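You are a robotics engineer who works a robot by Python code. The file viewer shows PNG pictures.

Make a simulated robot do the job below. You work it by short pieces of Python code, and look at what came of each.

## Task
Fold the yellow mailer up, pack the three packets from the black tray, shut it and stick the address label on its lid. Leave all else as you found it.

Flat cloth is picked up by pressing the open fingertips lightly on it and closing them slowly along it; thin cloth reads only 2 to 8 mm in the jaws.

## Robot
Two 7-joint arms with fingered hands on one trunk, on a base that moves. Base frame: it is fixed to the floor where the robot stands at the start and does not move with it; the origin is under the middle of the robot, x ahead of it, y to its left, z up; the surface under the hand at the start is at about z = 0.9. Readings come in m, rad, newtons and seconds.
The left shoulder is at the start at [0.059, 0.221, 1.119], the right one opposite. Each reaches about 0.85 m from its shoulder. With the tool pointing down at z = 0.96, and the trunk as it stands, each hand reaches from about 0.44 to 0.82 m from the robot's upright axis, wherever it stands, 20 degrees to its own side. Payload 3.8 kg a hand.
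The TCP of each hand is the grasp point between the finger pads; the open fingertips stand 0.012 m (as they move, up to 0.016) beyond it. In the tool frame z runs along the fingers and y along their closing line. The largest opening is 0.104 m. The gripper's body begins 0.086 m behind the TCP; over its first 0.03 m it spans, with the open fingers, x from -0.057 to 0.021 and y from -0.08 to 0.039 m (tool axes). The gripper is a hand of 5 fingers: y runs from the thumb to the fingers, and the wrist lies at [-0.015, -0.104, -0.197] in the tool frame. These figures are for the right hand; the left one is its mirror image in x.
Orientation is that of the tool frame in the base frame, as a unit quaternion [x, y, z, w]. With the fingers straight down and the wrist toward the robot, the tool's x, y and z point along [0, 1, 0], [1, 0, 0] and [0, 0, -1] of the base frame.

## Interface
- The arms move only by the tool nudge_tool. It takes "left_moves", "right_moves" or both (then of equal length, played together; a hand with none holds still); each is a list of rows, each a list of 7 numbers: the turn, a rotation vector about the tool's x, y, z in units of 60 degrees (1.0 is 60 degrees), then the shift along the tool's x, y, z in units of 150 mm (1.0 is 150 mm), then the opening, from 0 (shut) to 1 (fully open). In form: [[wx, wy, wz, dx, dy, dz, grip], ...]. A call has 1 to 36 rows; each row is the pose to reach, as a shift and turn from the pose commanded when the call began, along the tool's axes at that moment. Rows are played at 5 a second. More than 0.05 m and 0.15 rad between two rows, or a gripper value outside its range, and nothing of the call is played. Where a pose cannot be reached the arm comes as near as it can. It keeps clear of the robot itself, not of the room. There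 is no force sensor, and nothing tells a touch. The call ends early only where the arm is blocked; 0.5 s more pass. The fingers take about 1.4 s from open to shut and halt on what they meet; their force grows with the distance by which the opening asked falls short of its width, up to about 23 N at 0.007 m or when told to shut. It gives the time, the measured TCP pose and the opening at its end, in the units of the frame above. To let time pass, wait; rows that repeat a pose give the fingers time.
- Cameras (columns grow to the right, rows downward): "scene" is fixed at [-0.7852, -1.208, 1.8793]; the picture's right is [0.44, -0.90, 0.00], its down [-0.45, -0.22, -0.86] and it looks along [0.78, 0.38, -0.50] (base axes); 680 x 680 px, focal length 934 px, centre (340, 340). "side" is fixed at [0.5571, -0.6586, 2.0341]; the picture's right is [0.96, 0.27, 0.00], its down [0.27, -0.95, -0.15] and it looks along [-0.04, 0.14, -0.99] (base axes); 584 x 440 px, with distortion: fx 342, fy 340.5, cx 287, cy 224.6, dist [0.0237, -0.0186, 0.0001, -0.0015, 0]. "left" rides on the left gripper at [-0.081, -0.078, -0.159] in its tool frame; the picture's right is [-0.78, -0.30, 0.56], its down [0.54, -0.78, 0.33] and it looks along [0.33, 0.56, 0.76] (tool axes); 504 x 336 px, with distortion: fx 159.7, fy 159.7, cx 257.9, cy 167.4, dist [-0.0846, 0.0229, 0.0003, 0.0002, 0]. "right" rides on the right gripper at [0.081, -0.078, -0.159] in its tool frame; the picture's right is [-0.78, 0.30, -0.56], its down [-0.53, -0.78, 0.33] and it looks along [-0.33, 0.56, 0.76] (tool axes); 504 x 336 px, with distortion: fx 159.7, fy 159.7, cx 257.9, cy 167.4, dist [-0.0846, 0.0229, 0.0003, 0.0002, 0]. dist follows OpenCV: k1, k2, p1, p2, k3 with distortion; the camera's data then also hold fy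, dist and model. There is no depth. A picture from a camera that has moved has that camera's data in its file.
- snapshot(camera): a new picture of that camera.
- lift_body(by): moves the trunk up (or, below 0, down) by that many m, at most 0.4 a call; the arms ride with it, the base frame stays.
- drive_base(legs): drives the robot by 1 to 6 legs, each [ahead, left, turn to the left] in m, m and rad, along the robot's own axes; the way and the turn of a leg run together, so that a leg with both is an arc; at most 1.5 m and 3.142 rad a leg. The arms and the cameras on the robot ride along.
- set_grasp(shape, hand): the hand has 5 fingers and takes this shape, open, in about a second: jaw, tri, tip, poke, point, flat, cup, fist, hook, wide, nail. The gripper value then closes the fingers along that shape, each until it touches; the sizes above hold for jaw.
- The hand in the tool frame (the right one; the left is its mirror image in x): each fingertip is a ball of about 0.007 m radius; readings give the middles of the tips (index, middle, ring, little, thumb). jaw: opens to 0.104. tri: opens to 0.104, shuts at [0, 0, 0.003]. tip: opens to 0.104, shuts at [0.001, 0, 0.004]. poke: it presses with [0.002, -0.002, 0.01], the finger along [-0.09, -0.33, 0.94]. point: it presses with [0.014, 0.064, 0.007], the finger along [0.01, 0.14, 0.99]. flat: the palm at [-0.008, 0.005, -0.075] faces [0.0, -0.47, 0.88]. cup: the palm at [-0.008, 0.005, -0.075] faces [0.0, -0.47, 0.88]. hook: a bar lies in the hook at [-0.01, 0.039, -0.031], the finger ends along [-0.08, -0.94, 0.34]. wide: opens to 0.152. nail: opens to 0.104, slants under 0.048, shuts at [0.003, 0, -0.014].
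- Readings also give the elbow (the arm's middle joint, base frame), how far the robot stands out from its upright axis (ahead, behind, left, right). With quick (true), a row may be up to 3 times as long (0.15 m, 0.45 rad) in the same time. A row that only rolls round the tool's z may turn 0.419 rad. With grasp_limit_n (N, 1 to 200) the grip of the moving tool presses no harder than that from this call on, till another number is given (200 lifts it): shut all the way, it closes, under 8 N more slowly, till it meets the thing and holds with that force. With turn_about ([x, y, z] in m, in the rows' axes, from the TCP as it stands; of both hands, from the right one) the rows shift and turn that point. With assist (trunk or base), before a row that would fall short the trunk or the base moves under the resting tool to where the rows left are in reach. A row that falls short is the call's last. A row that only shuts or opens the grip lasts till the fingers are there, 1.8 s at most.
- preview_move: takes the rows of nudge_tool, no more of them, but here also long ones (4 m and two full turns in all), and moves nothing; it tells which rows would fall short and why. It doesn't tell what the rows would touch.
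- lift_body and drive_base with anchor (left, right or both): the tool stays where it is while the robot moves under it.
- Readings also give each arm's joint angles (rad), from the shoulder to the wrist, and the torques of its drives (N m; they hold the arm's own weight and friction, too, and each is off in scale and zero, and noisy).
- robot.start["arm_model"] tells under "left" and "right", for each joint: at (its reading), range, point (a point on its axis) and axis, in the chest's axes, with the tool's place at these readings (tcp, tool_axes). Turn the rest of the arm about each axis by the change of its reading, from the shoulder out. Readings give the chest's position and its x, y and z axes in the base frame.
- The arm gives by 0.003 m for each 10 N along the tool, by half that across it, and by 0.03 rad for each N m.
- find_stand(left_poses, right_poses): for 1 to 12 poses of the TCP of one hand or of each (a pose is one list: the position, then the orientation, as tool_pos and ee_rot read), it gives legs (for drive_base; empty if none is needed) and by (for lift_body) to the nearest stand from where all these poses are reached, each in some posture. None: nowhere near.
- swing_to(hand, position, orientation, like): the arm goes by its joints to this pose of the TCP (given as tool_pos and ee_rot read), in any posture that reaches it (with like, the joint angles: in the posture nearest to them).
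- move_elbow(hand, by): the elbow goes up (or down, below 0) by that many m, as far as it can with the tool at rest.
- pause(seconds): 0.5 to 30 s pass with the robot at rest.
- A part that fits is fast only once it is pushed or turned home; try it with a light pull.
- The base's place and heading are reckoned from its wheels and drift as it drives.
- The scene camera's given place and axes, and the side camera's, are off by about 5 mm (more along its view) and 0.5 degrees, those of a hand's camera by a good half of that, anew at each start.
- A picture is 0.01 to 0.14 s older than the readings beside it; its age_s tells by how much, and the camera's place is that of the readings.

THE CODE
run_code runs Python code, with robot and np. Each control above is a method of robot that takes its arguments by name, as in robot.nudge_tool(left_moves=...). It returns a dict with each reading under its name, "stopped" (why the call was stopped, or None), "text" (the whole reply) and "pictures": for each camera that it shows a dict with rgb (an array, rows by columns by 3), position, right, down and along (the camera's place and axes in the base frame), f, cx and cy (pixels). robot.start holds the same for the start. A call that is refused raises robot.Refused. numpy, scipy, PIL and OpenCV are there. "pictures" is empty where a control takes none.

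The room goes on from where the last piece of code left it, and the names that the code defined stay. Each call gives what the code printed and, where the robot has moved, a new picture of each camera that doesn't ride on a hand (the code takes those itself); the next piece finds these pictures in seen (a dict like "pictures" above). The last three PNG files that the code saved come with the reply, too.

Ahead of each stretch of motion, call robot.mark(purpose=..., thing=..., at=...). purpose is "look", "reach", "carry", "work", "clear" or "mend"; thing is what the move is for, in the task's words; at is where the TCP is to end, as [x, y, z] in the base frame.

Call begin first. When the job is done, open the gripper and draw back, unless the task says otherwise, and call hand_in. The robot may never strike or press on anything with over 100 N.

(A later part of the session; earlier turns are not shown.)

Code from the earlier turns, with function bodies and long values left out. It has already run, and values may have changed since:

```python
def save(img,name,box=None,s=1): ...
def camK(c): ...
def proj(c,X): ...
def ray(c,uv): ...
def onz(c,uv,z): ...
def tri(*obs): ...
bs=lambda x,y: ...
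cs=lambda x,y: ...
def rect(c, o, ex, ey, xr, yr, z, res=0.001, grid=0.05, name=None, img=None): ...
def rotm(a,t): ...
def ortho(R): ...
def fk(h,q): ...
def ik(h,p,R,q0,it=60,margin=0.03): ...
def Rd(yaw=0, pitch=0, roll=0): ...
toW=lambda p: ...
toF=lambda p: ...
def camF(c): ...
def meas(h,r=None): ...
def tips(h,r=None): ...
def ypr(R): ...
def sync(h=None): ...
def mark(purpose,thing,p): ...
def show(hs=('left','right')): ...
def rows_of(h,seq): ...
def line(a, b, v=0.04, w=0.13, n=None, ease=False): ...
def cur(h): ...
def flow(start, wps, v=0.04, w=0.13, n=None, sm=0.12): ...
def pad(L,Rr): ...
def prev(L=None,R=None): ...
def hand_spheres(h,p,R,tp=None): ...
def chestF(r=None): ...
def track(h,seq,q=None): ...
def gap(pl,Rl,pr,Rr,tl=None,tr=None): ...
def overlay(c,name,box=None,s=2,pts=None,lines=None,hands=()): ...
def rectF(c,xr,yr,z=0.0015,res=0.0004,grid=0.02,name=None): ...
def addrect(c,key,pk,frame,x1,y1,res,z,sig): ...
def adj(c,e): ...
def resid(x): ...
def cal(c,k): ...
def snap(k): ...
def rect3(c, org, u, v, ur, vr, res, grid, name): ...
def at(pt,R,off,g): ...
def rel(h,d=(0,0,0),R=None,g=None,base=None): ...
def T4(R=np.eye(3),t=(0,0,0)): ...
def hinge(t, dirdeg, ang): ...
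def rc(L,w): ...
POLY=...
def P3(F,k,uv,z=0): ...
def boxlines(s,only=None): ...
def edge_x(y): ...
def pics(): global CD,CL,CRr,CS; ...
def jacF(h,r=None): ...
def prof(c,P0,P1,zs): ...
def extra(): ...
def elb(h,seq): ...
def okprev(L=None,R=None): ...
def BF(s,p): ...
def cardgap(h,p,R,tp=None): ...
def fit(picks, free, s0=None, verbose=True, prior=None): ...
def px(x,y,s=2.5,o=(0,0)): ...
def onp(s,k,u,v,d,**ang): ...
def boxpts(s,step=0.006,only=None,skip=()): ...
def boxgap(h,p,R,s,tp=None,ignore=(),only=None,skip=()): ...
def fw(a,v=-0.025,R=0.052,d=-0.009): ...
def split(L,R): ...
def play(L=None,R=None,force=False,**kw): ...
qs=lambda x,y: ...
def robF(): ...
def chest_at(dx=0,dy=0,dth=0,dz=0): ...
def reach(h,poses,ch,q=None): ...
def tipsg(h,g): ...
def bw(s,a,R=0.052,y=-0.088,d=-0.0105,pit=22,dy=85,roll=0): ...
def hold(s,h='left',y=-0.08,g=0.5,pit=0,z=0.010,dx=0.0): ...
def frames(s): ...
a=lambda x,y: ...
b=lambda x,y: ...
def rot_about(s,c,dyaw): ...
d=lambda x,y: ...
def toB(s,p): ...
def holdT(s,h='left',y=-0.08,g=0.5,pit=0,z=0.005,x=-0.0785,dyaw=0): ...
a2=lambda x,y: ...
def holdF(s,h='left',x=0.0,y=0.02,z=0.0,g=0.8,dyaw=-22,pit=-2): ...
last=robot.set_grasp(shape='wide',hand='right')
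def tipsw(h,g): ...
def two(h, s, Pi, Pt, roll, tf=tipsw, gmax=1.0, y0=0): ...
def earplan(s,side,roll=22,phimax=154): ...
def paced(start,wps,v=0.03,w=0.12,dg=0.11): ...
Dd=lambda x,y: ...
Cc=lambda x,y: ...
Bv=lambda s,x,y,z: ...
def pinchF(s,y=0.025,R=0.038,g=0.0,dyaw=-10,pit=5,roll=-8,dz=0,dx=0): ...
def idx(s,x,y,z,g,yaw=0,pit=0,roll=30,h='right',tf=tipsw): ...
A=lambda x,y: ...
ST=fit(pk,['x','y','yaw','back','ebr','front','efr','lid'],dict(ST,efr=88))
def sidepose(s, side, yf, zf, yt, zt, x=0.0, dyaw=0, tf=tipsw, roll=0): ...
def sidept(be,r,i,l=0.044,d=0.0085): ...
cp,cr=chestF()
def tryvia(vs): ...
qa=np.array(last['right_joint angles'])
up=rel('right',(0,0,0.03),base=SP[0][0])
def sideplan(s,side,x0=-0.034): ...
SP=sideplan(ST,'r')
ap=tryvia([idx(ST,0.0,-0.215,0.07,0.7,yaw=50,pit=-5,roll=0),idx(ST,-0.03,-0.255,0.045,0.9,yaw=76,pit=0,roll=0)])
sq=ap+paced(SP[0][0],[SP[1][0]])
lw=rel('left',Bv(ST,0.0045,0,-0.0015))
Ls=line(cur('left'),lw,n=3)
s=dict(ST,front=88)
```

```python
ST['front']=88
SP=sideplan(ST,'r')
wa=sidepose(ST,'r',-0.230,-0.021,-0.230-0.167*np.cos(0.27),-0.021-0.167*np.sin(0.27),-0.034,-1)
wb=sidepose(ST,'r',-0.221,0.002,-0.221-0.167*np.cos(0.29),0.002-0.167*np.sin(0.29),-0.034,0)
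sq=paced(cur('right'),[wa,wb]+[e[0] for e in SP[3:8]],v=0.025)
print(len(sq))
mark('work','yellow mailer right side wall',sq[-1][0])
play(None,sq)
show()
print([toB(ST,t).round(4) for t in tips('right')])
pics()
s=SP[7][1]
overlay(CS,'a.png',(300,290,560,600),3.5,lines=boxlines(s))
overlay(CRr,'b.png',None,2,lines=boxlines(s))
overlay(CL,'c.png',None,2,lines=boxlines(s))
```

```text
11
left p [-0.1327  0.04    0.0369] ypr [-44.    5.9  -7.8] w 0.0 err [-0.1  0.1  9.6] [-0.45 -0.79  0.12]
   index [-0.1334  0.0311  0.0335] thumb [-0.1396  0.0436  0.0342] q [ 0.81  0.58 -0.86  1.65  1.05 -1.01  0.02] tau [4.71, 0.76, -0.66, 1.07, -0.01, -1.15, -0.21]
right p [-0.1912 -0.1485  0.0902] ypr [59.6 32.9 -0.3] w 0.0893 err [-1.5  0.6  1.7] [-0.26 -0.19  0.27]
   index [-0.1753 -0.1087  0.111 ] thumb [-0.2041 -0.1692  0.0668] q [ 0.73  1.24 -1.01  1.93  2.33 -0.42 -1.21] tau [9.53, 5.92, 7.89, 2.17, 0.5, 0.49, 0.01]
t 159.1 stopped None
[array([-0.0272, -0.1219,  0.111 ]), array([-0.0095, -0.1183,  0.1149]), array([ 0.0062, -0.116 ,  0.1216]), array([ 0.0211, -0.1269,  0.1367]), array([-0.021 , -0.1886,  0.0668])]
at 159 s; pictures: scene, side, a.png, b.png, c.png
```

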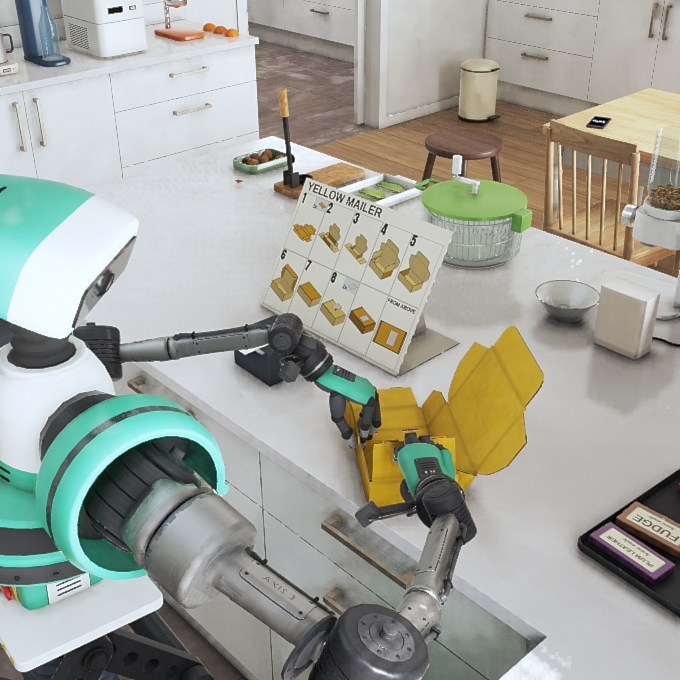

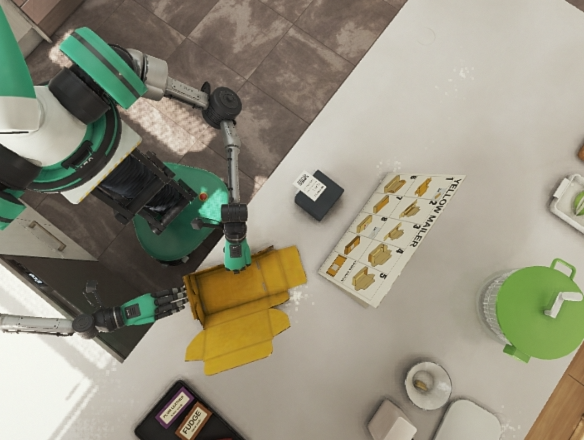

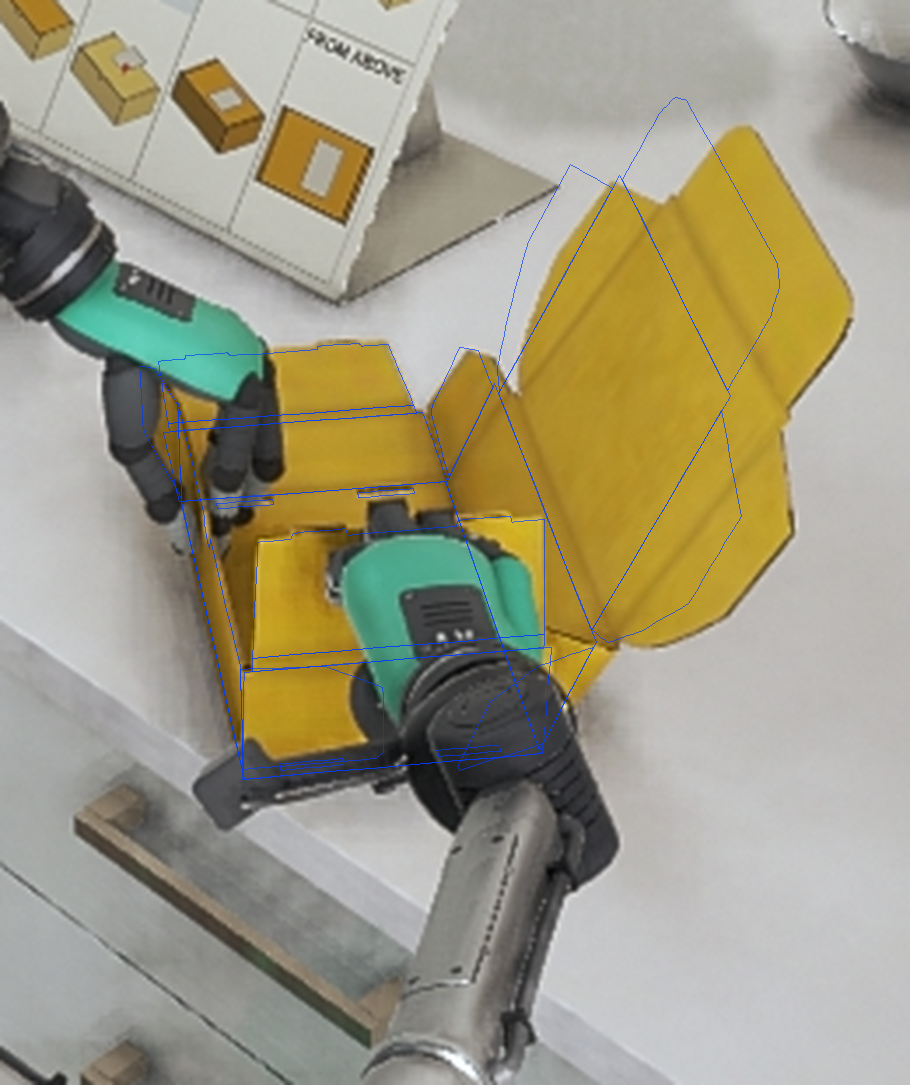

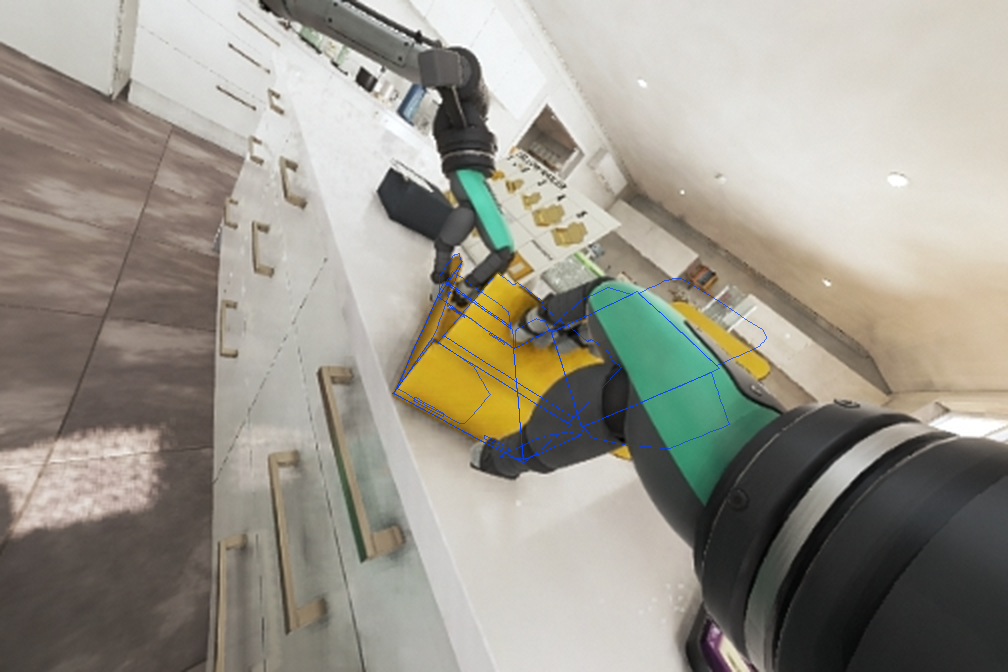

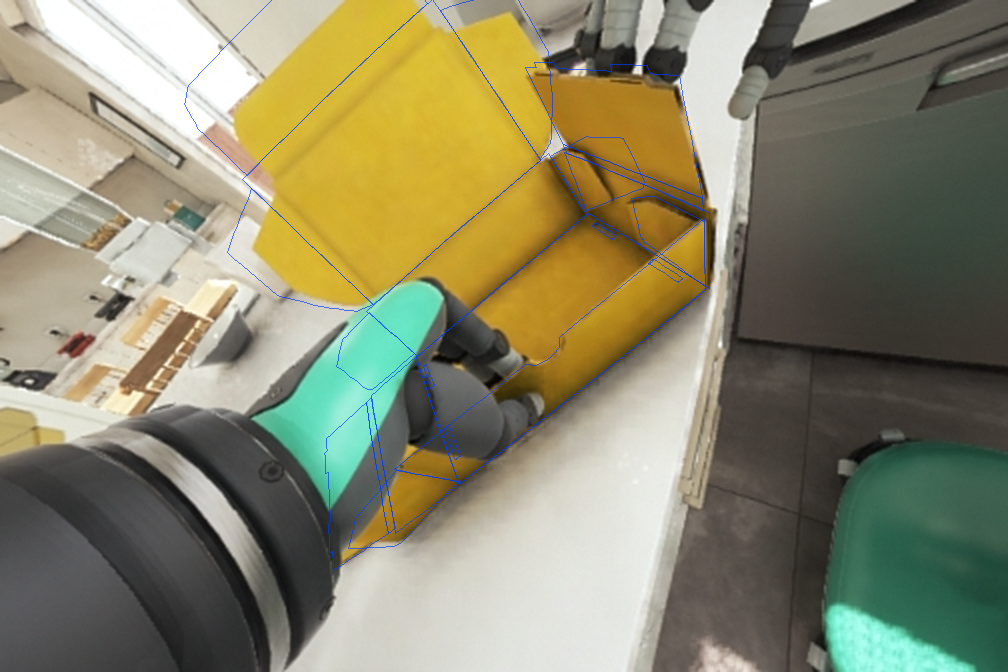

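```python
save(CL['rgb'],'a.png',(240,10,380,160),7)
A=lambda x,y:px(x,y,3.5,(300,290))
pk=[(CS,'ir',(0.0603,-0.0635),A(257,541)),(CS,'ir',(0.0603,0.0635),A(545,520)),(CS,'il',(0.0603,-0.0635),A(386,343)),(CS,'base',(0.0365,0.1018),A(386,491)),(CS,'lid',(0,-0.097),A(617,641)),(CS,'lid',(0.134,-0.097),A(790,413)),(CS,'lid',(0,0.097),A(517,396)),(CS,'lid',(0.134,0.097),A(677,196)),(CS,'sr',(0.0632,-0.0695),A(243,675)),
(CL,'ir',(0.0603,0.0635),b(533,74)),(CL,'ir',(0.0603,-0.0635),b(677,82)),(CL,'front',(0.0635,0.1057),b(702,219)),(CL,'lid',(0,-0.097),b(541,160)),(CL,'sr',(0.0632,-0.0695),b(716,210)),(CRr,'ir',(0.0603,-0.0635),b(501,275)),(CRr,'sr',(0.0632,-0.0695),b(432,343)),(CRr,'base',(-0.0685,-0.108),b(395,393))]
S8=fit(pk,['x','y','yaw','back','front','lid','sr','ir'],dict(SP[7][1],back=60,rr=5,ebr=88))
overlay(CL,'b.png',(240,10,380,160),7,lines=boxlines(S8))
save(CD['rgb'],'c.png',(160,240,300,380),7)
```

```text
{'x': -0.0894, 'y': -0.0173, 'yaw': -30.8078, 'back': 58.7473, 'front': 88.8176, 'lid': -1.1205, 'sr': 83.7857, 'ir': 10.7092} res [0.3 0.5 0.7 0.4 1.6 1.7 1.2 0.7 1.2 4.5 0.4 0.  2.4 0.8 2.7 0.3 0.5]
at 159 s; pictures: a.png, b.png, c.png
```

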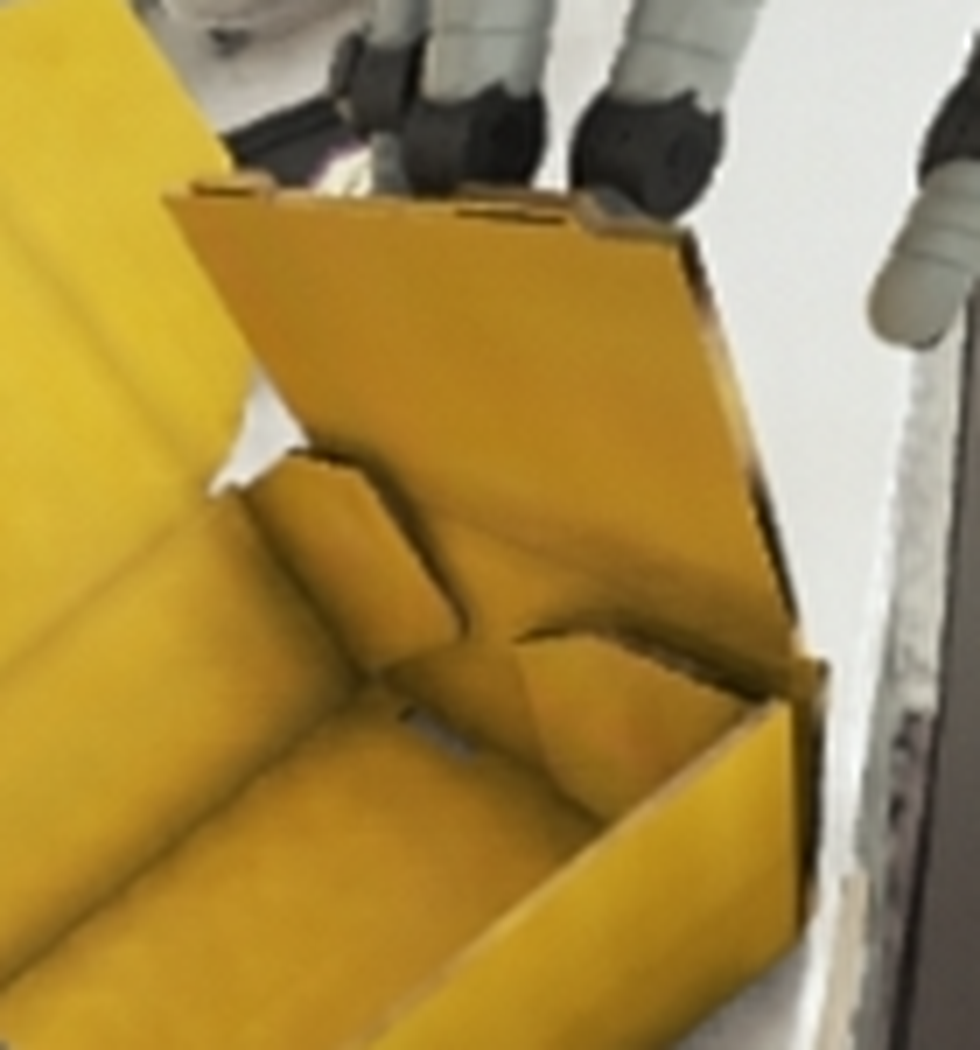

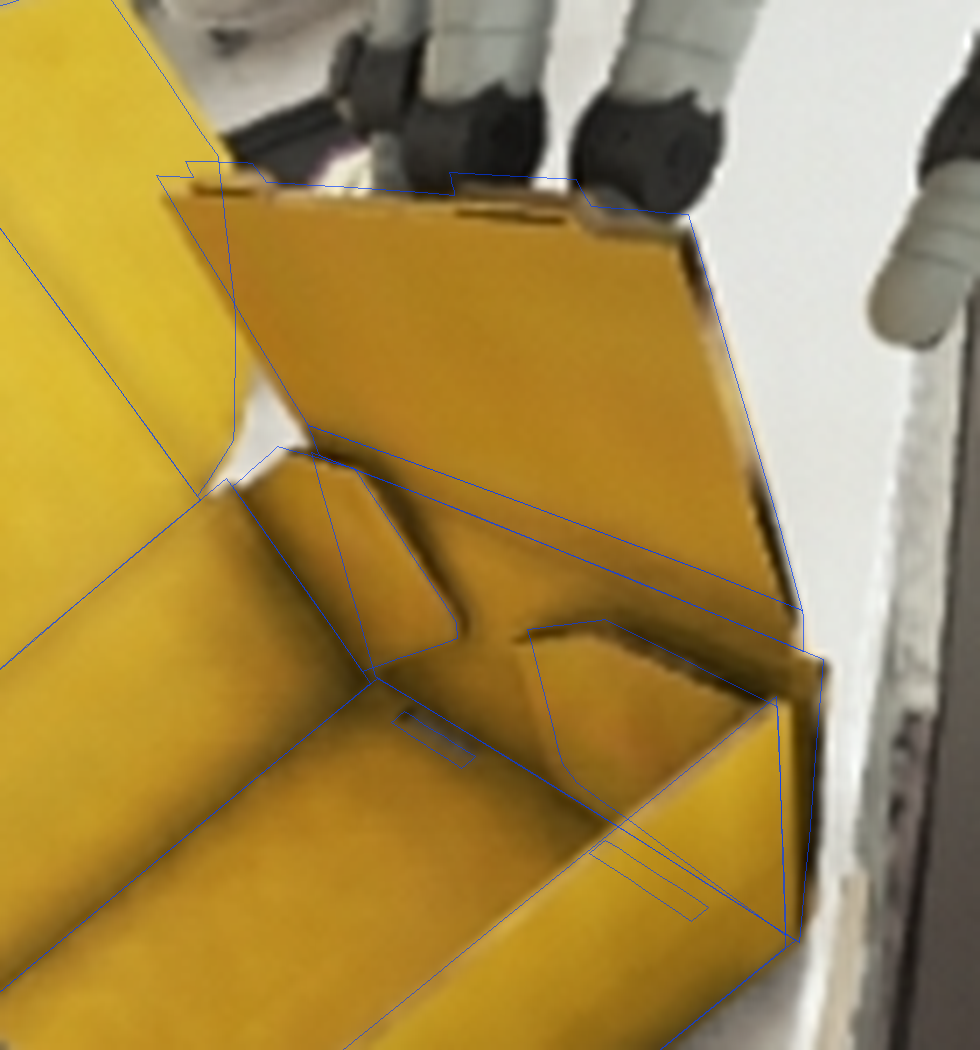

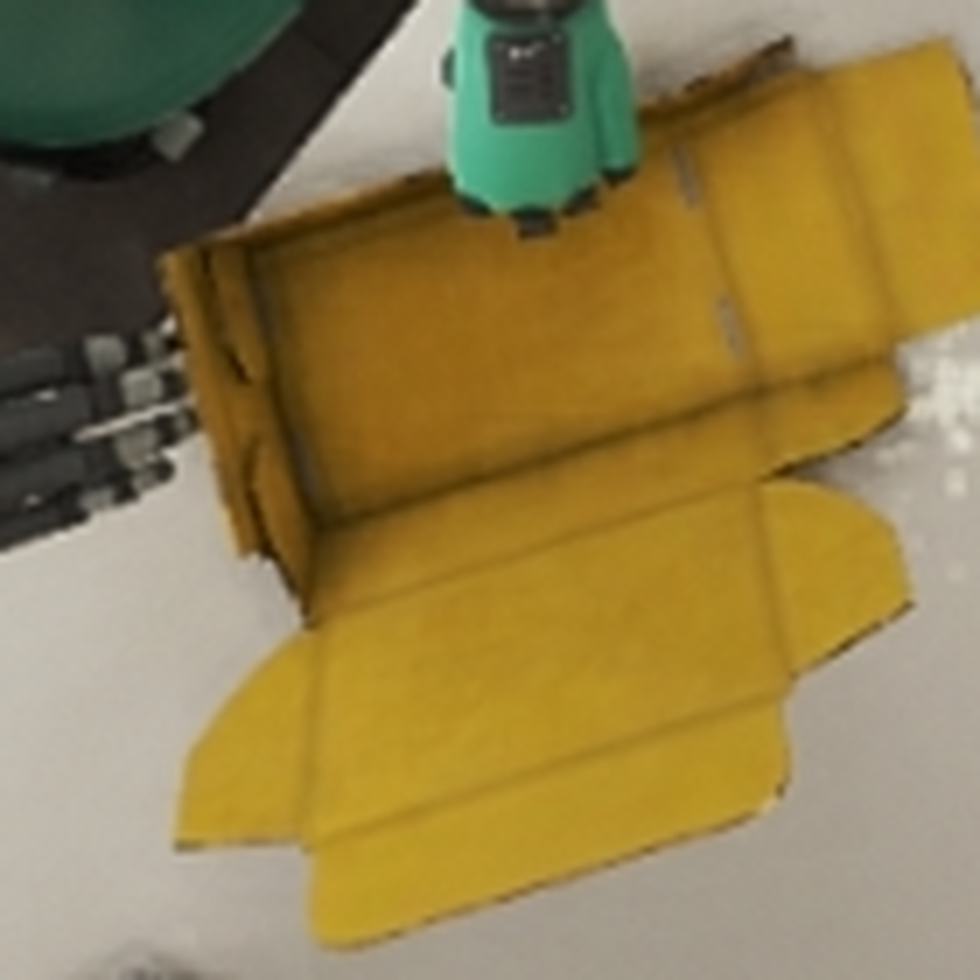

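```python
ST=dict(ST,x=S8['x'],y=S8['y'],yaw=S8['yaw'])
Sr=dict(ST,back=66,front=83,sr=42,rr=4,ir=4,ebr=58)
def L2(I,T,roll,s=ST):return two('left',s,BF(s,I),BF(s,T),roll,tf=tipsg)
cand=[('up',rel('left',Bv(ST,0.004,0.01,0.06),g=0.4),Sr),
('over',L2((0.045,0.135,0.105),(-0.045,0.10,0.085),-20),Sr),
('pass',L2((0.105,0.172,0.078),(0.0,0.128,0.05),-33),Sr),
('behind',L2((0.118,0.150,0.048),(0.014,0.102,0.022),-35),Sr),
('touch',L2((0.106,0.122,0.036),(0.012,0.070,0.006),-35),Sr),
('pull',L2((0.079,0.120,0.040),(0.010,0.070,0.002),-35),dict(ST,back=88,ebl=22,sr=42,ebr=62))]
for nm,(p,R,g),s in cand:
    t=tipsg('left',g);tt=p+t@R.T
    print(nm,(ypr(R)-[ST['yaw'],0,0]).round(),round(g,2),[toB(ST,x).round(3) for x in tt[[0,2,3,4]]])
    print('     ',[boxgap('left',p,R,s,t,only=(k,)) for k in('dl','lid','back','ebl','sl','front','efl')],cardgap('left',p,R,t.tolist()))
p,R,g=cand[-1][1]
print([gap(p,R,e[0][0],e[0][1],tipsg('left',g),tipsw('right',e[0][2])) for e in SP[7:]],[boxgap('left',p,R,e[1],tipsg('left',g),only=('ir',))[0] for e in SP[7:]])
Ls=paced(cur('left'),[c_[1] for c_ in cand],v=0.03,dg=0.14);print(len(Ls),elb('left',Ls),okprev(Ls))
```

```text
up [-13.   5.  -8.] 0.4 [array([-0.037,  0.024,  0.088]), array([-0.029,  0.058,  0.086]), array([-0.027,  0.076,  0.103]), array([-0.09 ,  0.043,  0.083])]
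      [(0.1189, 26, 'dl'), (0.1129, 26, 'lid'), (0.1129, 26, 'back'), (0.1215, 32, 'ebl'), (0.091, 28, 'sl'), (0.0146, 40, 'front'), (0.0591, 40, 'efl')] 0.2358
over [ 21.  12. -20.] 0.8 [array([0.045, 0.135, 0.105]), array([0.033, 0.166, 0.096]), array([0.022, 0.184, 0.109]), array([-0.045,  0.1  ,  0.085])]
      [(0.0585, 16, 'dl'), (0.0678, 16, 'lid'), (0.066, 16, 'back'), (0.0623, 22, 'ebl'), (0.0772, 40, 'sl'), (0.0303, 40, 'front'), (0.0316, 40, 'efl')] 0.1308
pass [ 17.  15. -33.] 0.98 [array([0.105, 0.172, 0.078]), array([0.096, 0.2  , 0.061]), array([0.084, 0.221, 0.069]), array([0.   , 0.128, 0.05 ])]
      [(0.0298, 16, 'dl'), (0.0666, 16, 'lid'), (0.0612, 16, 'back'), (0.0245, 22, 'ebl'), (0.0419, 40, 'sl'), (0.0597, 38, 'front'), (0.0556, 37, 'efl')] 0.07
behind [ 19.  14. -35.] 0.98 [array([0.118, 0.15 , 0.048]), array([0.108, 0.177, 0.03 ]), array([0.095, 0.198, 0.038]), array([0.014, 0.102, 0.022])]
      [(0.0239, 14, 'dl'), (0.0502, 16, 'lid'), (0.0424, 16, 'back'), (0.0101, 27, 'ebl'), (0.0146, 40, 'sl'), (0.0578, 36, 'front'), (0.0457, 1, 'efl')] 0.0807
touch [ 22.  17. -35.] 0.93 [array([0.106, 0.122, 0.036]), array([0.094, 0.149, 0.018]), array([0.08 , 0.169, 0.025]), array([0.012, 0.07 , 0.006])]
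      [(0.0109, 14, 'dl'), (0.0254, 15, 'lid'), (0.0165, 15, 'back'), (-0.0069, 20, 'ebl'), (0.0194, 34, 'sl'), (0.019, 2, 'front'), (0.0156, 2, 'efl')] 0.1054
pull [ 23.  27. -35.] 0.75 [array([0.079, 0.12 , 0.04 ]), array([0.067, 0.146, 0.022]), array([0.049, 0.164, 0.028]), array([0.01 , 0.07 , 0.002])]
      [(0.0108, 14, 'dl'), (0.0238, 15, 'lid'), (0.008, 16, 'back'), (-0.0042, 26, 'ebl'), (0.0143, 28, 'sl'), (-0.0104, 2, 'front'), (-0.0107, 2, 'efl')] 0.1109
[(0.1406, (3, 16)), (0.1194, (3, 15)), (0.1048, (3, 14)), (0.0966, (3, 13)), (0.0973, (3, 12)), (0.1012, (3, 11)), (0.1073, (3, 7))] [0.1225, 0.0926, 0.0829, 0.0969, 0.1091, 0.1293, 0.1403]
17 ('ikerr 0.0002', 'elbow', array([-0.473,  0.291,  0.116]), 'q4', np.float64(0.97), np.float64(1.65), 'q6', np.float64(-1.12)) True
at 159 s; pictures: scene, side
```

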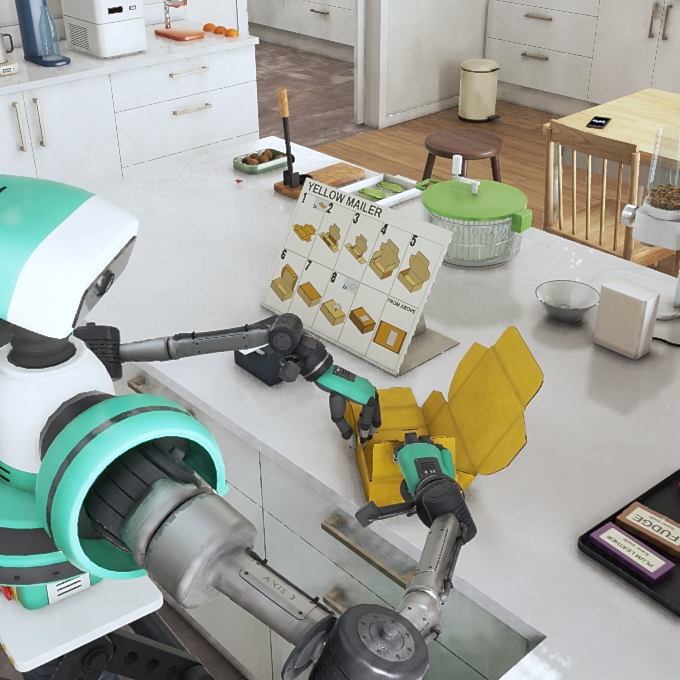

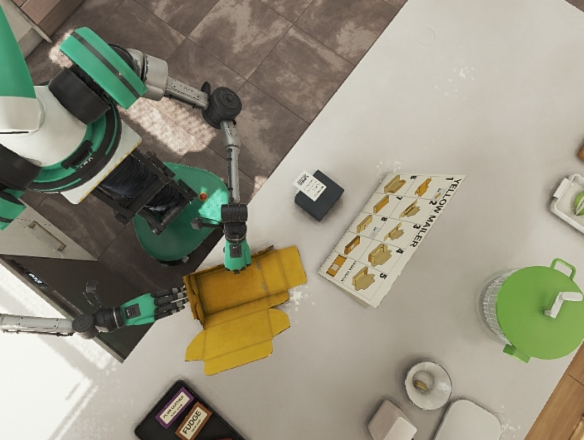

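```python
cand=[('up',rel('left',Bv(ST,0.004,0.01,0.055),g=0.4),Sr),
('over',L2((0.045,0.135,0.10),(-0.045,0.10,0.085),-16),Sr),
('pass',L2((0.105,0.174,0.075),(-0.002,0.132,0.052),-24),Sr),
('behind',L2((0.118,0.150,0.045),(0.011,0.104,0.023),-26),Sr),
('touch',L2((0.105,0.123,0.033),(0.002,0.074,0.007),-26),Sr),
('pull',L2((0.078,0.120,0.034),(0.000,0.073,0.001),-26),dict(ST,back=88,ebl=22,sr=42,ebr=62,front=83))]
for nm,(p,R,g),s in cand:
    t=tipsg('left',g);tt=p+t@R.T
    print(nm,(ypr(R)-[ST['yaw'],0,0]).round(),round(g,2),[toB(ST,x).round(3) for x in tt[[0,2,3,4]]])
    print('     ',[boxgap('left',p,R,s,t,only=(k,)) for k in('dl','lid','back','ebl','sl','front','efl')])
Ls=paced(cur('left'),[c_[1] for c_ in cand],v=0.03,dg=0.14);print(len(Ls),elb('left',Ls),okprev(Ls))
```

```text
up [-13.   5.  -8.] 0.4 [array([-0.037,  0.024,  0.083]), array([-0.029,  0.058,  0.081]), array([-0.027,  0.076,  0.098]), array([-0.09 ,  0.043,  0.078])]
      [(0.1168, 32, 'dl'), (0.1108, 26, 'lid'), (0.1108, 26, 'back'), (0.1189, 32, 'ebl'), (0.0867, 28, 'sl'), (0.0107, 40, 'front'), (0.0577, 40, 'efl')]
over [ 22.   9. -16.] 0.79 [array([0.045, 0.135, 0.1  ]), array([0.032, 0.166, 0.093]), array([0.021, 0.183, 0.108]), array([-0.045,  0.1  ,  0.085])]
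      [(0.0567, 16, 'dl'), (0.0658, 16, 'lid'), (0.063, 16, 'back'), (0.0592, 16, 'ebl'), (0.0772, 40, 'sl'), (0.0303, 40, 'front'), (0.0316, 40, 'efl')]
pass [ 20.  11. -24.] 0.98 [array([0.105, 0.174, 0.075]), array([0.094, 0.204, 0.063]), array([0.083, 0.223, 0.075]), array([-0.002,  0.132,  0.052])]
      [(0.032, 15, 'dl'), (0.0686, 16, 'lid'), (0.0624, 16, 'back'), (0.0251, 22, 'ebl'), (0.0438, 40, 'sl'), (0.0611, 38, 'front'), (0.0584, 38, 'efl')]
behind [ 21.  11. -26.] 0.99 [array([0.118, 0.15 , 0.045]), array([0.106, 0.179, 0.032]), array([0.094, 0.199, 0.043]), array([0.011, 0.104, 0.023])]
      [(0.0191, 13, 'dl'), (0.0508, 16, 'lid'), (0.0431, 16, 'back'), (0.0104, 27, 'ebl'), (0.0152, 40, 'sl'), (0.0594, 37, 'front'), (0.0584, 2, 'efl')]
touch [ 22.  13. -26.] 0.98 [array([0.105, 0.123, 0.033]), array([0.092, 0.152, 0.02 ]), array([0.08 , 0.171, 0.031]), array([0.002, 0.074, 0.007])]
      [(0.0089, 14, 'dl'), (0.025, 15, 'lid'), (0.0158, 15, 'back'), (-0.0074, 27, 'ebl'), (0.0223, 28, 'sl'), (0.0303, 2, 'front'), (0.0302, 2, 'efl')]
pull [ 25.  21. -26.] 0.79 [array([0.078, 0.12 , 0.034]), array([0.064, 0.148, 0.021]), array([0.048, 0.165, 0.031]), array([0.   , 0.073, 0.001])]
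      [(0.0079, 13, 'dl'), (0.0243, 14, 'lid'), (0.0076, 16, 'back'), (-0.0073, 34, 'ebl'), (0.0131, 28, 'sl'), (0.0041, 2, 'front'), (0.0061, 2, 'efl')]
17 ('ikerr 0.0001', 'elbow', array([-0.454,  0.303,  0.134]), 'q4', np.float64(1.01), np.float64(1.65), 'q6', np.float64(-1.11)) True
at 159 s; pictures: scene, side
```

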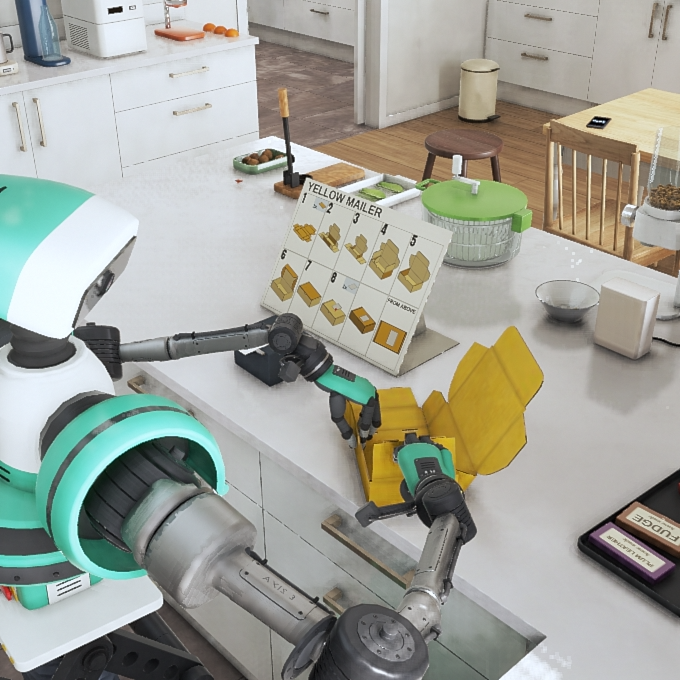

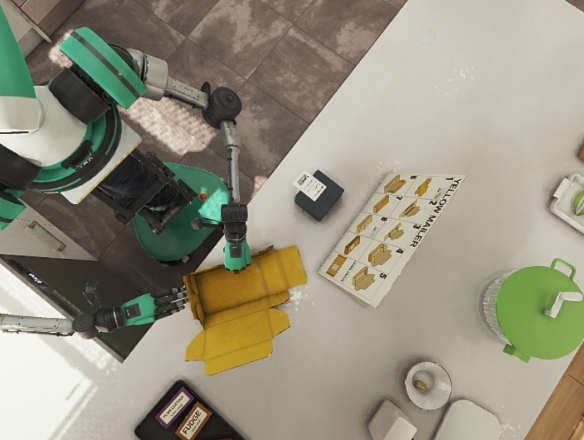

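```python
mid=line(SP[5][0],SP[4][0],n=2)[0]
Rs=paced(cur('right'),[SP[6][0],SP[5][0],mid],v=0.035,dg=0.14)
beh=L2((0.121,0.154,0.046),(0.019,0.098,0.024),-26)
Lp=flow(cand[0][1],[cand[1][1],cand[2][1],beh],v=0.032,w=0.13,sm=0.08)
Ls=[cur('left')]*(len(Rs)-1)+[rel('left',(0,0,0.009),g=0.14),rel('left',(0,0,0.02),g=0.28)]+line(rel('left',(0,0,0.02),g=0.28),cand[0][1],n=2)+Lp
print(len(Rs),len(Ls),[boxgap('left',p,R,Sr,tipsg('left',g))[0] for p,R,g in Lp])
mark('mend','yellow mailer back wall: hold it upright',beh[0])
play(Ls,Rs)
show()
pics()
overlay(CS,'a.png',(300,290,560,600),3.5,lines=boxlines(Sr))
overlay(CRr,'b.png',None,2,lines=boxlines(Sr))
overlay(CL,'c.png',None,2,lines=boxlines(Sr))
```

```text
5 18 [0.0093, 0.0077, 0.0097, 0.0154, 0.0234, 0.032, 0.0295, 0.0202, 0.0127, 0.0124]
left p [0.0359 0.0597 0.0362] ypr [ -4.3  11.  -26. ] w 0.0973 err [0.3 0.7 0.4] [ 0.01 -0.21 -0.27]
   index [0.0931 0.0526 0.0468] thumb [-0.0218  0.058   0.0243] q [ 0.92  0.29 -0.74  1.07  0.72 -0.74  0.57] tau [16.51, 0.16, 4.62, 5.54, 0.01, 1.05, 0.02]
right p [-0.2536 -0.2187  0.0408] ypr [59.4 23.2  0. ] w 0.1402 err [0.3 1.  0.4] [-0.02  0.01  0.17]
   index [-0.2257 -0.1597  0.0775] thumb [-0.2906 -0.2815  0.0185] q [ 0.56  1.49 -0.98  2.03  2.46 -0.44 -1.39] tau [7.78, 8.33, 7.15, 1.71, 0.38, 0.3, 0.1]
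t 164.0 stopped None
at 164 s; pictures: scene, side, a.png, b.png, c.png
```

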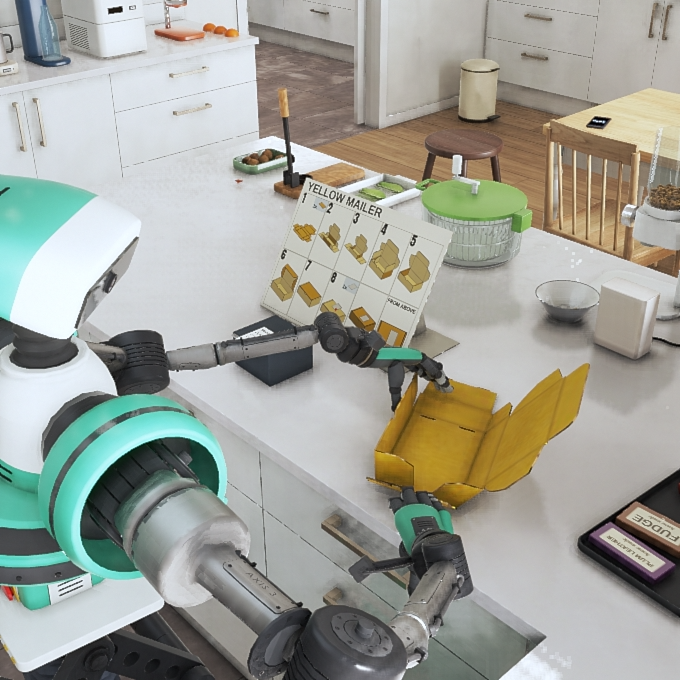

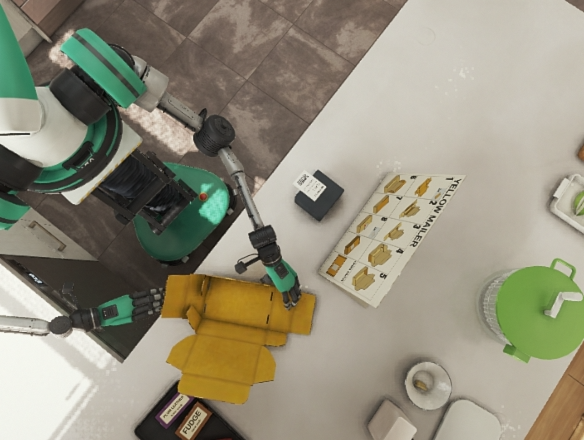

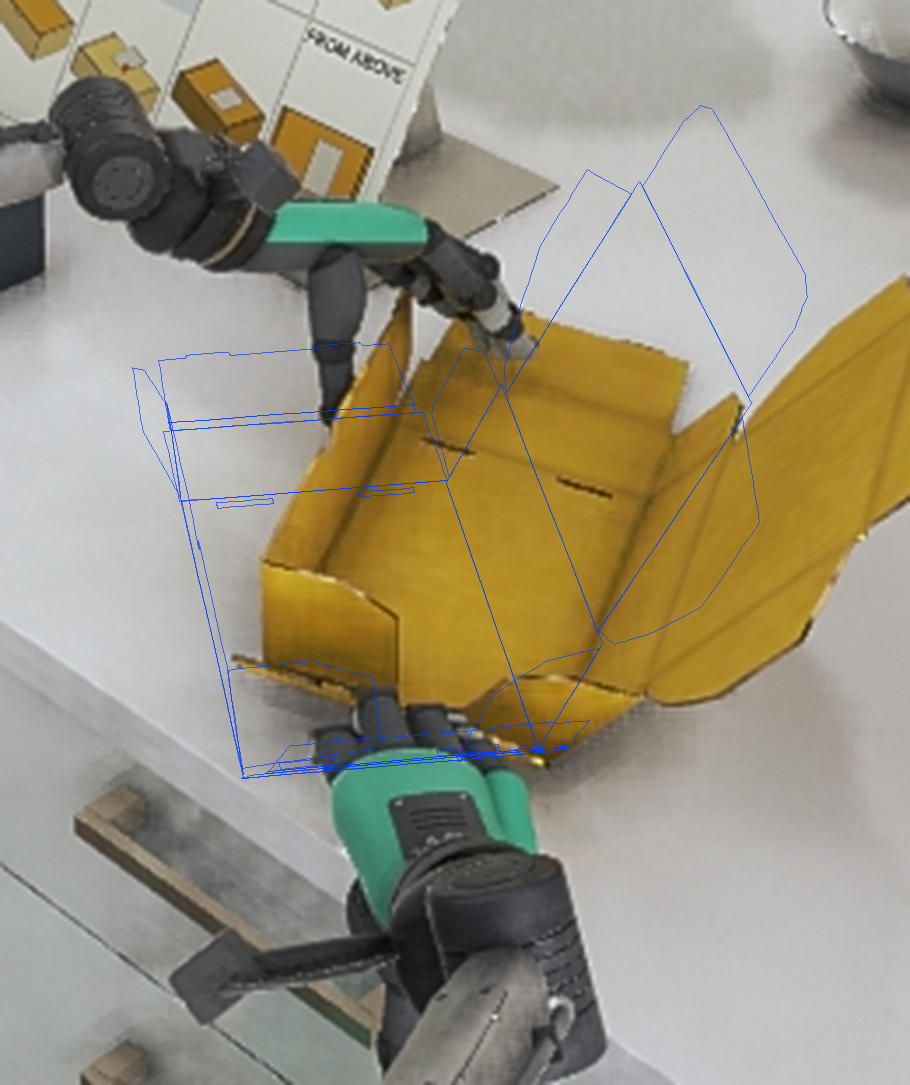

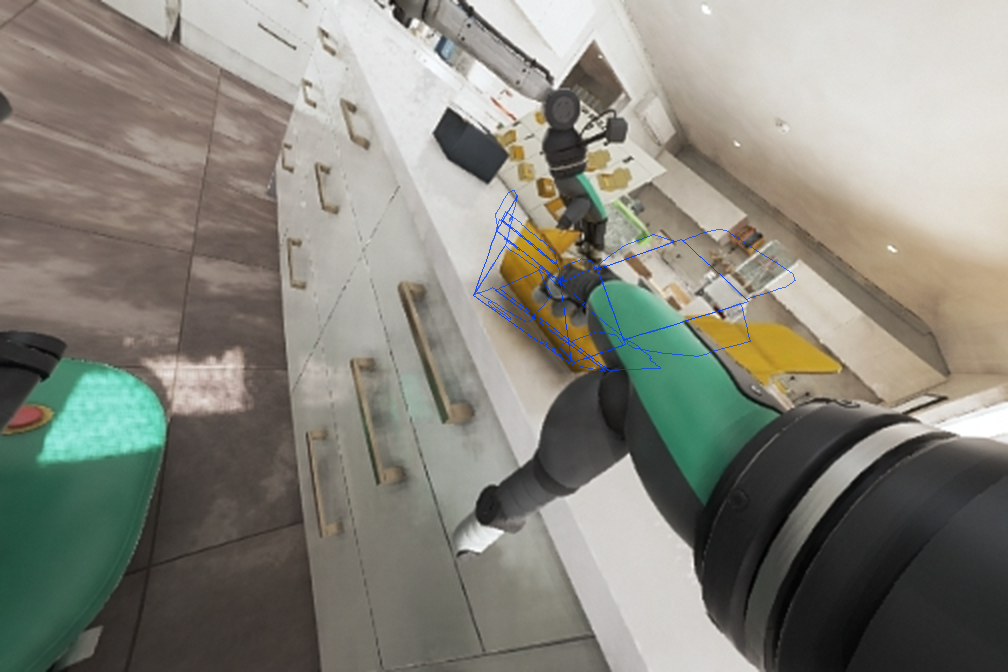

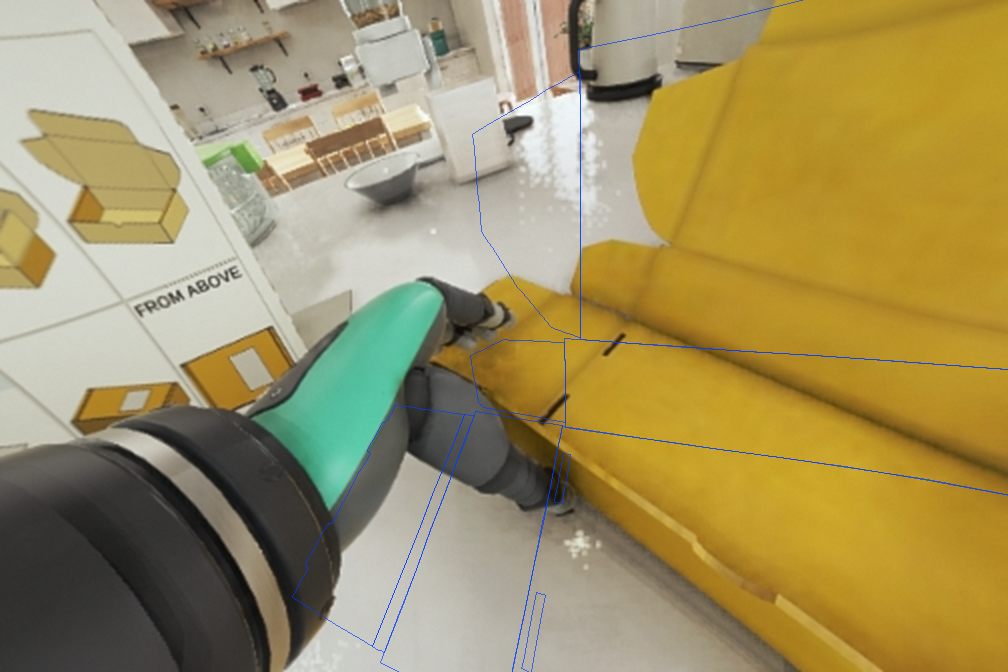

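```python
save(CS['rgb'],'a.png',(350,340,610,530),4.2)
save(CD['rgb'],'b.png',(140,240,340,420),5.5)
save(CRr['rgb'],'c.png',(220,90,440,210),5)
```

```text
at 164 s; pictures: a.png, b.png, c.png
```

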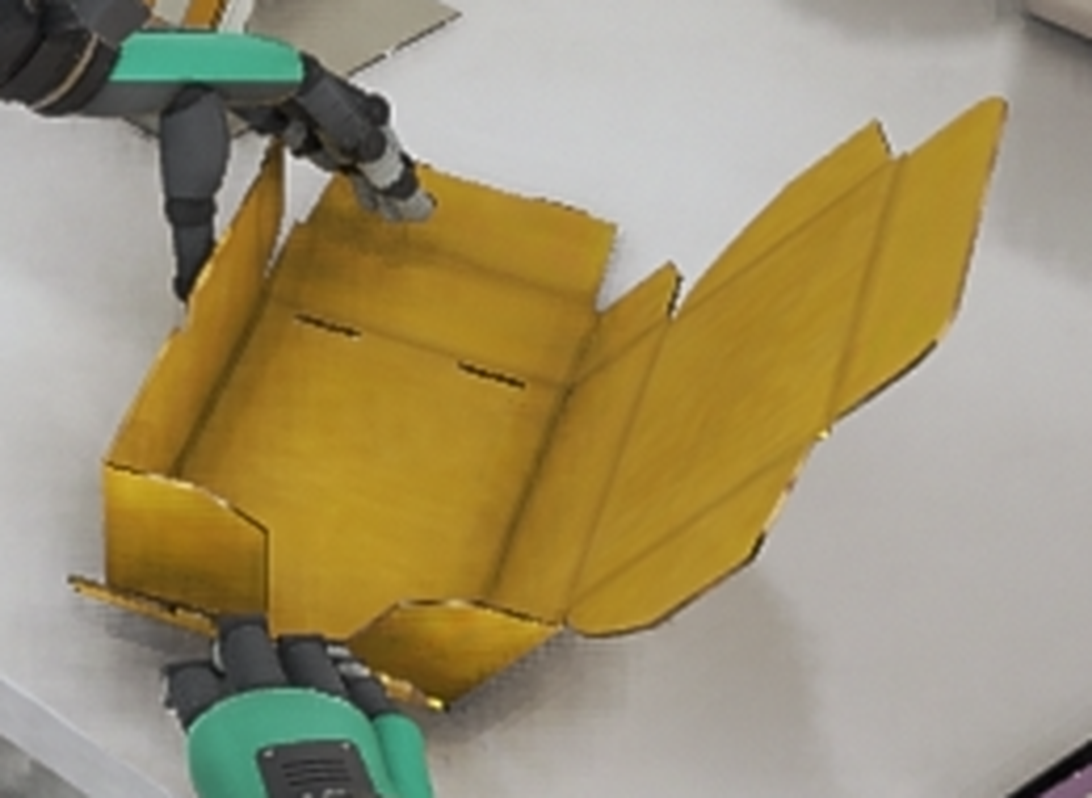

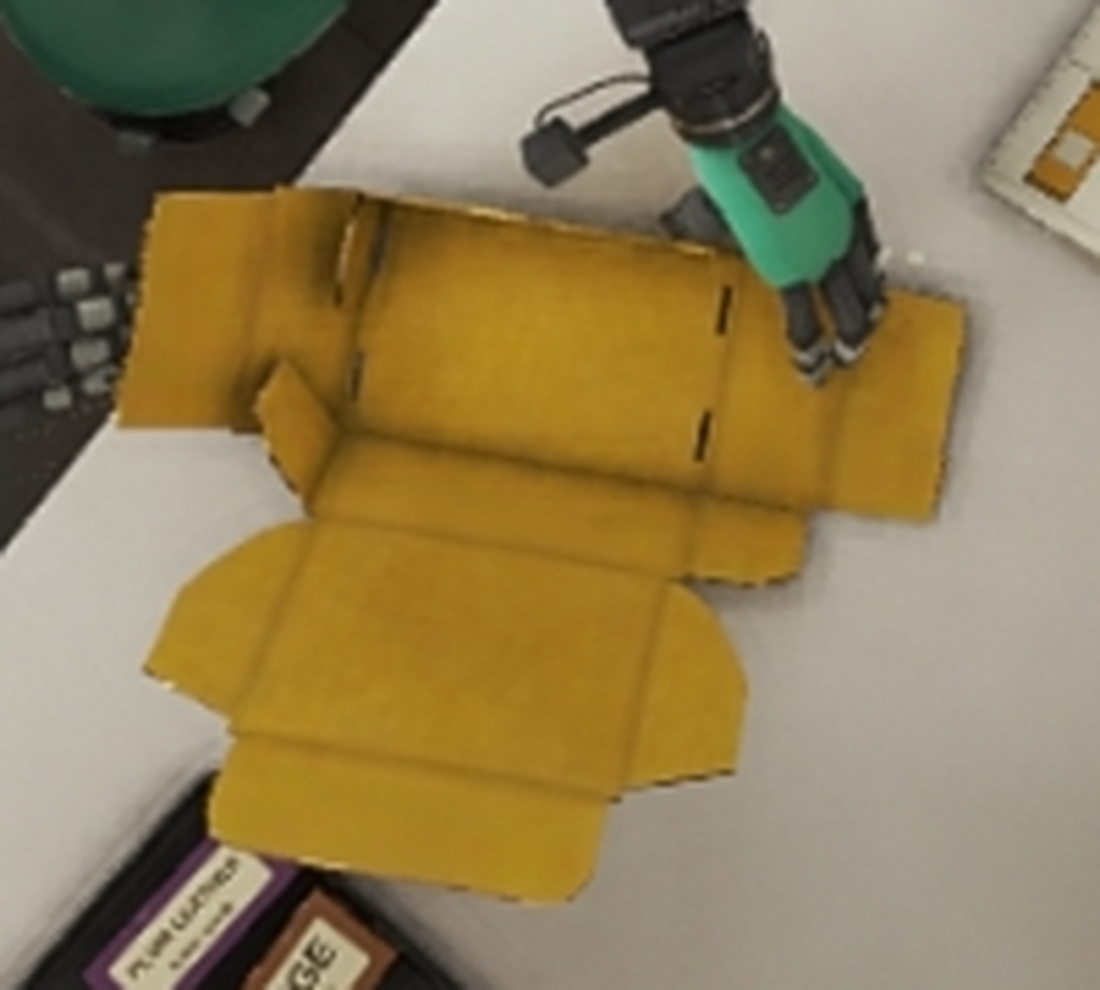

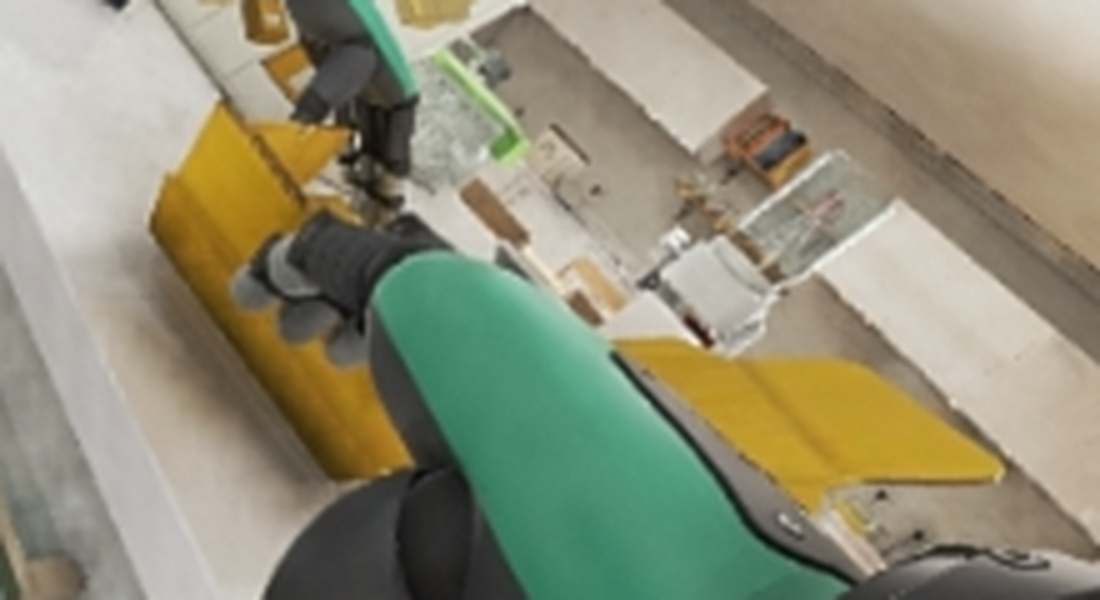

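```python
A=lambda x,y:px(x,y,4.2,(350,340));Dd=lambda x,y:px(x,y,5.5,(140,240))
pk=[(CS,'base',(-0.0365,0.1018),A(327,325)),(CS,'base',(0.0365,0.1018),A(491,374)),(CS,'il',(0.0603,-0.0635),A(616,225)),(CS,'lid',(0,0.097),A(671,319)),(CS,'lid',(0,-0.097),A(565,627)),(CS,'lid',(0.134,0.097),A(897,158)),(CS,'lid',(0.134,-0.097),A(828,432)),(CS,'front',(0.0635,0.1057),A(105,462)),(CS,'efr',(0.0638,-0.045),A(268,530)),(CS,'ir',(0.0603,-0.0635),A(70,580)),(CS,'ir',(0.0603,0.0635),A(440,705)),(CS,'ebr',(0.0638,0.045),A(400,603)),(CS,'efl',(0.0638,0.045),A(277,140)),(CS,'ebl',(0.0638,-0.045),A(670,263)),
(CD,'base',(-0.0365,0.1018),Dd(724,310)),(CD,'base',(0.0365,0.1018),Dd(704,436)),(CD,'il',(0.0603,0.0635),Dd(966,300)),(CD,'il',(0.0603,-0.0635),Dd(936,520)),(CD,'ir',(0.0603,-0.0635),Dd(157,193)),(CD,'ir',(0.0603,0.0635),Dd(117,428)),(CD,'lid',(0,-0.097),Dd(315,517)),(CD,'lid',(0,0.097),Dd(675,580)),(CD,'lid',(0.134,-0.097),Dd(230,735)),(CD,'lid',(0.134,0.097),Dd(615,800)),(CD,'ebr',(0.0638,0.045),Dd(257,405)),(CD,'front',(0.0635,0.1057),Dd(362,197)),
(CL,'base',(-0.0365,0.1018),b(555,409)),(CL,'base',(0.0365,0.1018),b(614,345)),(CL,'lid',(0,0.097),b(667,245))]
S9=fit(pk,['x','y','z','yaw','tilt','roll','back','front','lid','sr','ir','ebr','efr','efl','ebl'],dict(Sr,x=-0.03,y=-0.06,yaw=-57,tilt=8))
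F_=frames(S9);print([P3(F_,'base',uv,0).round(4) for uv in POLY['base']])
print('L',[toB(S9,t).round(3) for t in tips('left')],last['left_fingertips']);print('R',[toB(S9,t).round(3) for t in tips('right')])
print(boxgap('left',*meas('left'),S9),boxgap('right',*meas('right'),S9))
overlay(CS,'a.png',(350,340,610,530),4.2,lines=boxlines(S9))
overlay(CL,'c.png',None,2,lines=boxlines(S9))
```

```text
{'x': -0.0358, 'y': -0.0389, 'z': 0.0013, 'yaw': -57.2376, 'tilt': 8.0027, 'roll': 0.4474, 'back': 59.2632, 'front': 79.8263, 'lid': -0.6879, 'sr': 30.4798, 'ir': 19.848, 'ebr': 61.4298, 'efr': 89.9867, 'efl': -8.2054, 'ebl': -1.9408} res [0.3 0.8 0.4 2.3 3.3 2.1 0.5 0.1 0.  1.6 5.7 0.2 1.7 0.5 0.3 0.3 0.8 1.2 1.2 1.  0.6 1.7 1.  0.3 0.7 1.8 3.4 2.1 0.3]
[array([-0.163 , -0.0407,  0.0195]), array([-0.0896, -0.1548,  0.0005]), array([ 0.0922, -0.0381,  0.0021]), array([0.0187, 0.0759, 0.0212])]
L [array([-0.007,  0.158,  0.047]), array([-0.02 ,  0.168,  0.038]), array([-0.032,  0.177,  0.035]), array([-0.053,  0.186,  0.044]), array([-0.074,  0.064,  0.024])] [[-0.0071, 0.0581, 0.0029], [0.0111, 0.0581, 0.0037], [0.0268, 0.059, 0.0], [0.0425, 0.0569, -0.0189], [-0.0003, -0.0589, 0.0021]]
R [array([-0.001, -0.225,  0.078]), array([ 0.013, -0.215,  0.077]), array([ 0.028, -0.21 ,  0.08 ]), array([ 0.048, -0.213,  0.1  ]), array([ 0.066, -0.346,  0.019])]
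(-0.0023, 40, 'front') (0.0016, 28, 'ir')
at 164 s; pictures: a.png, c.png
```

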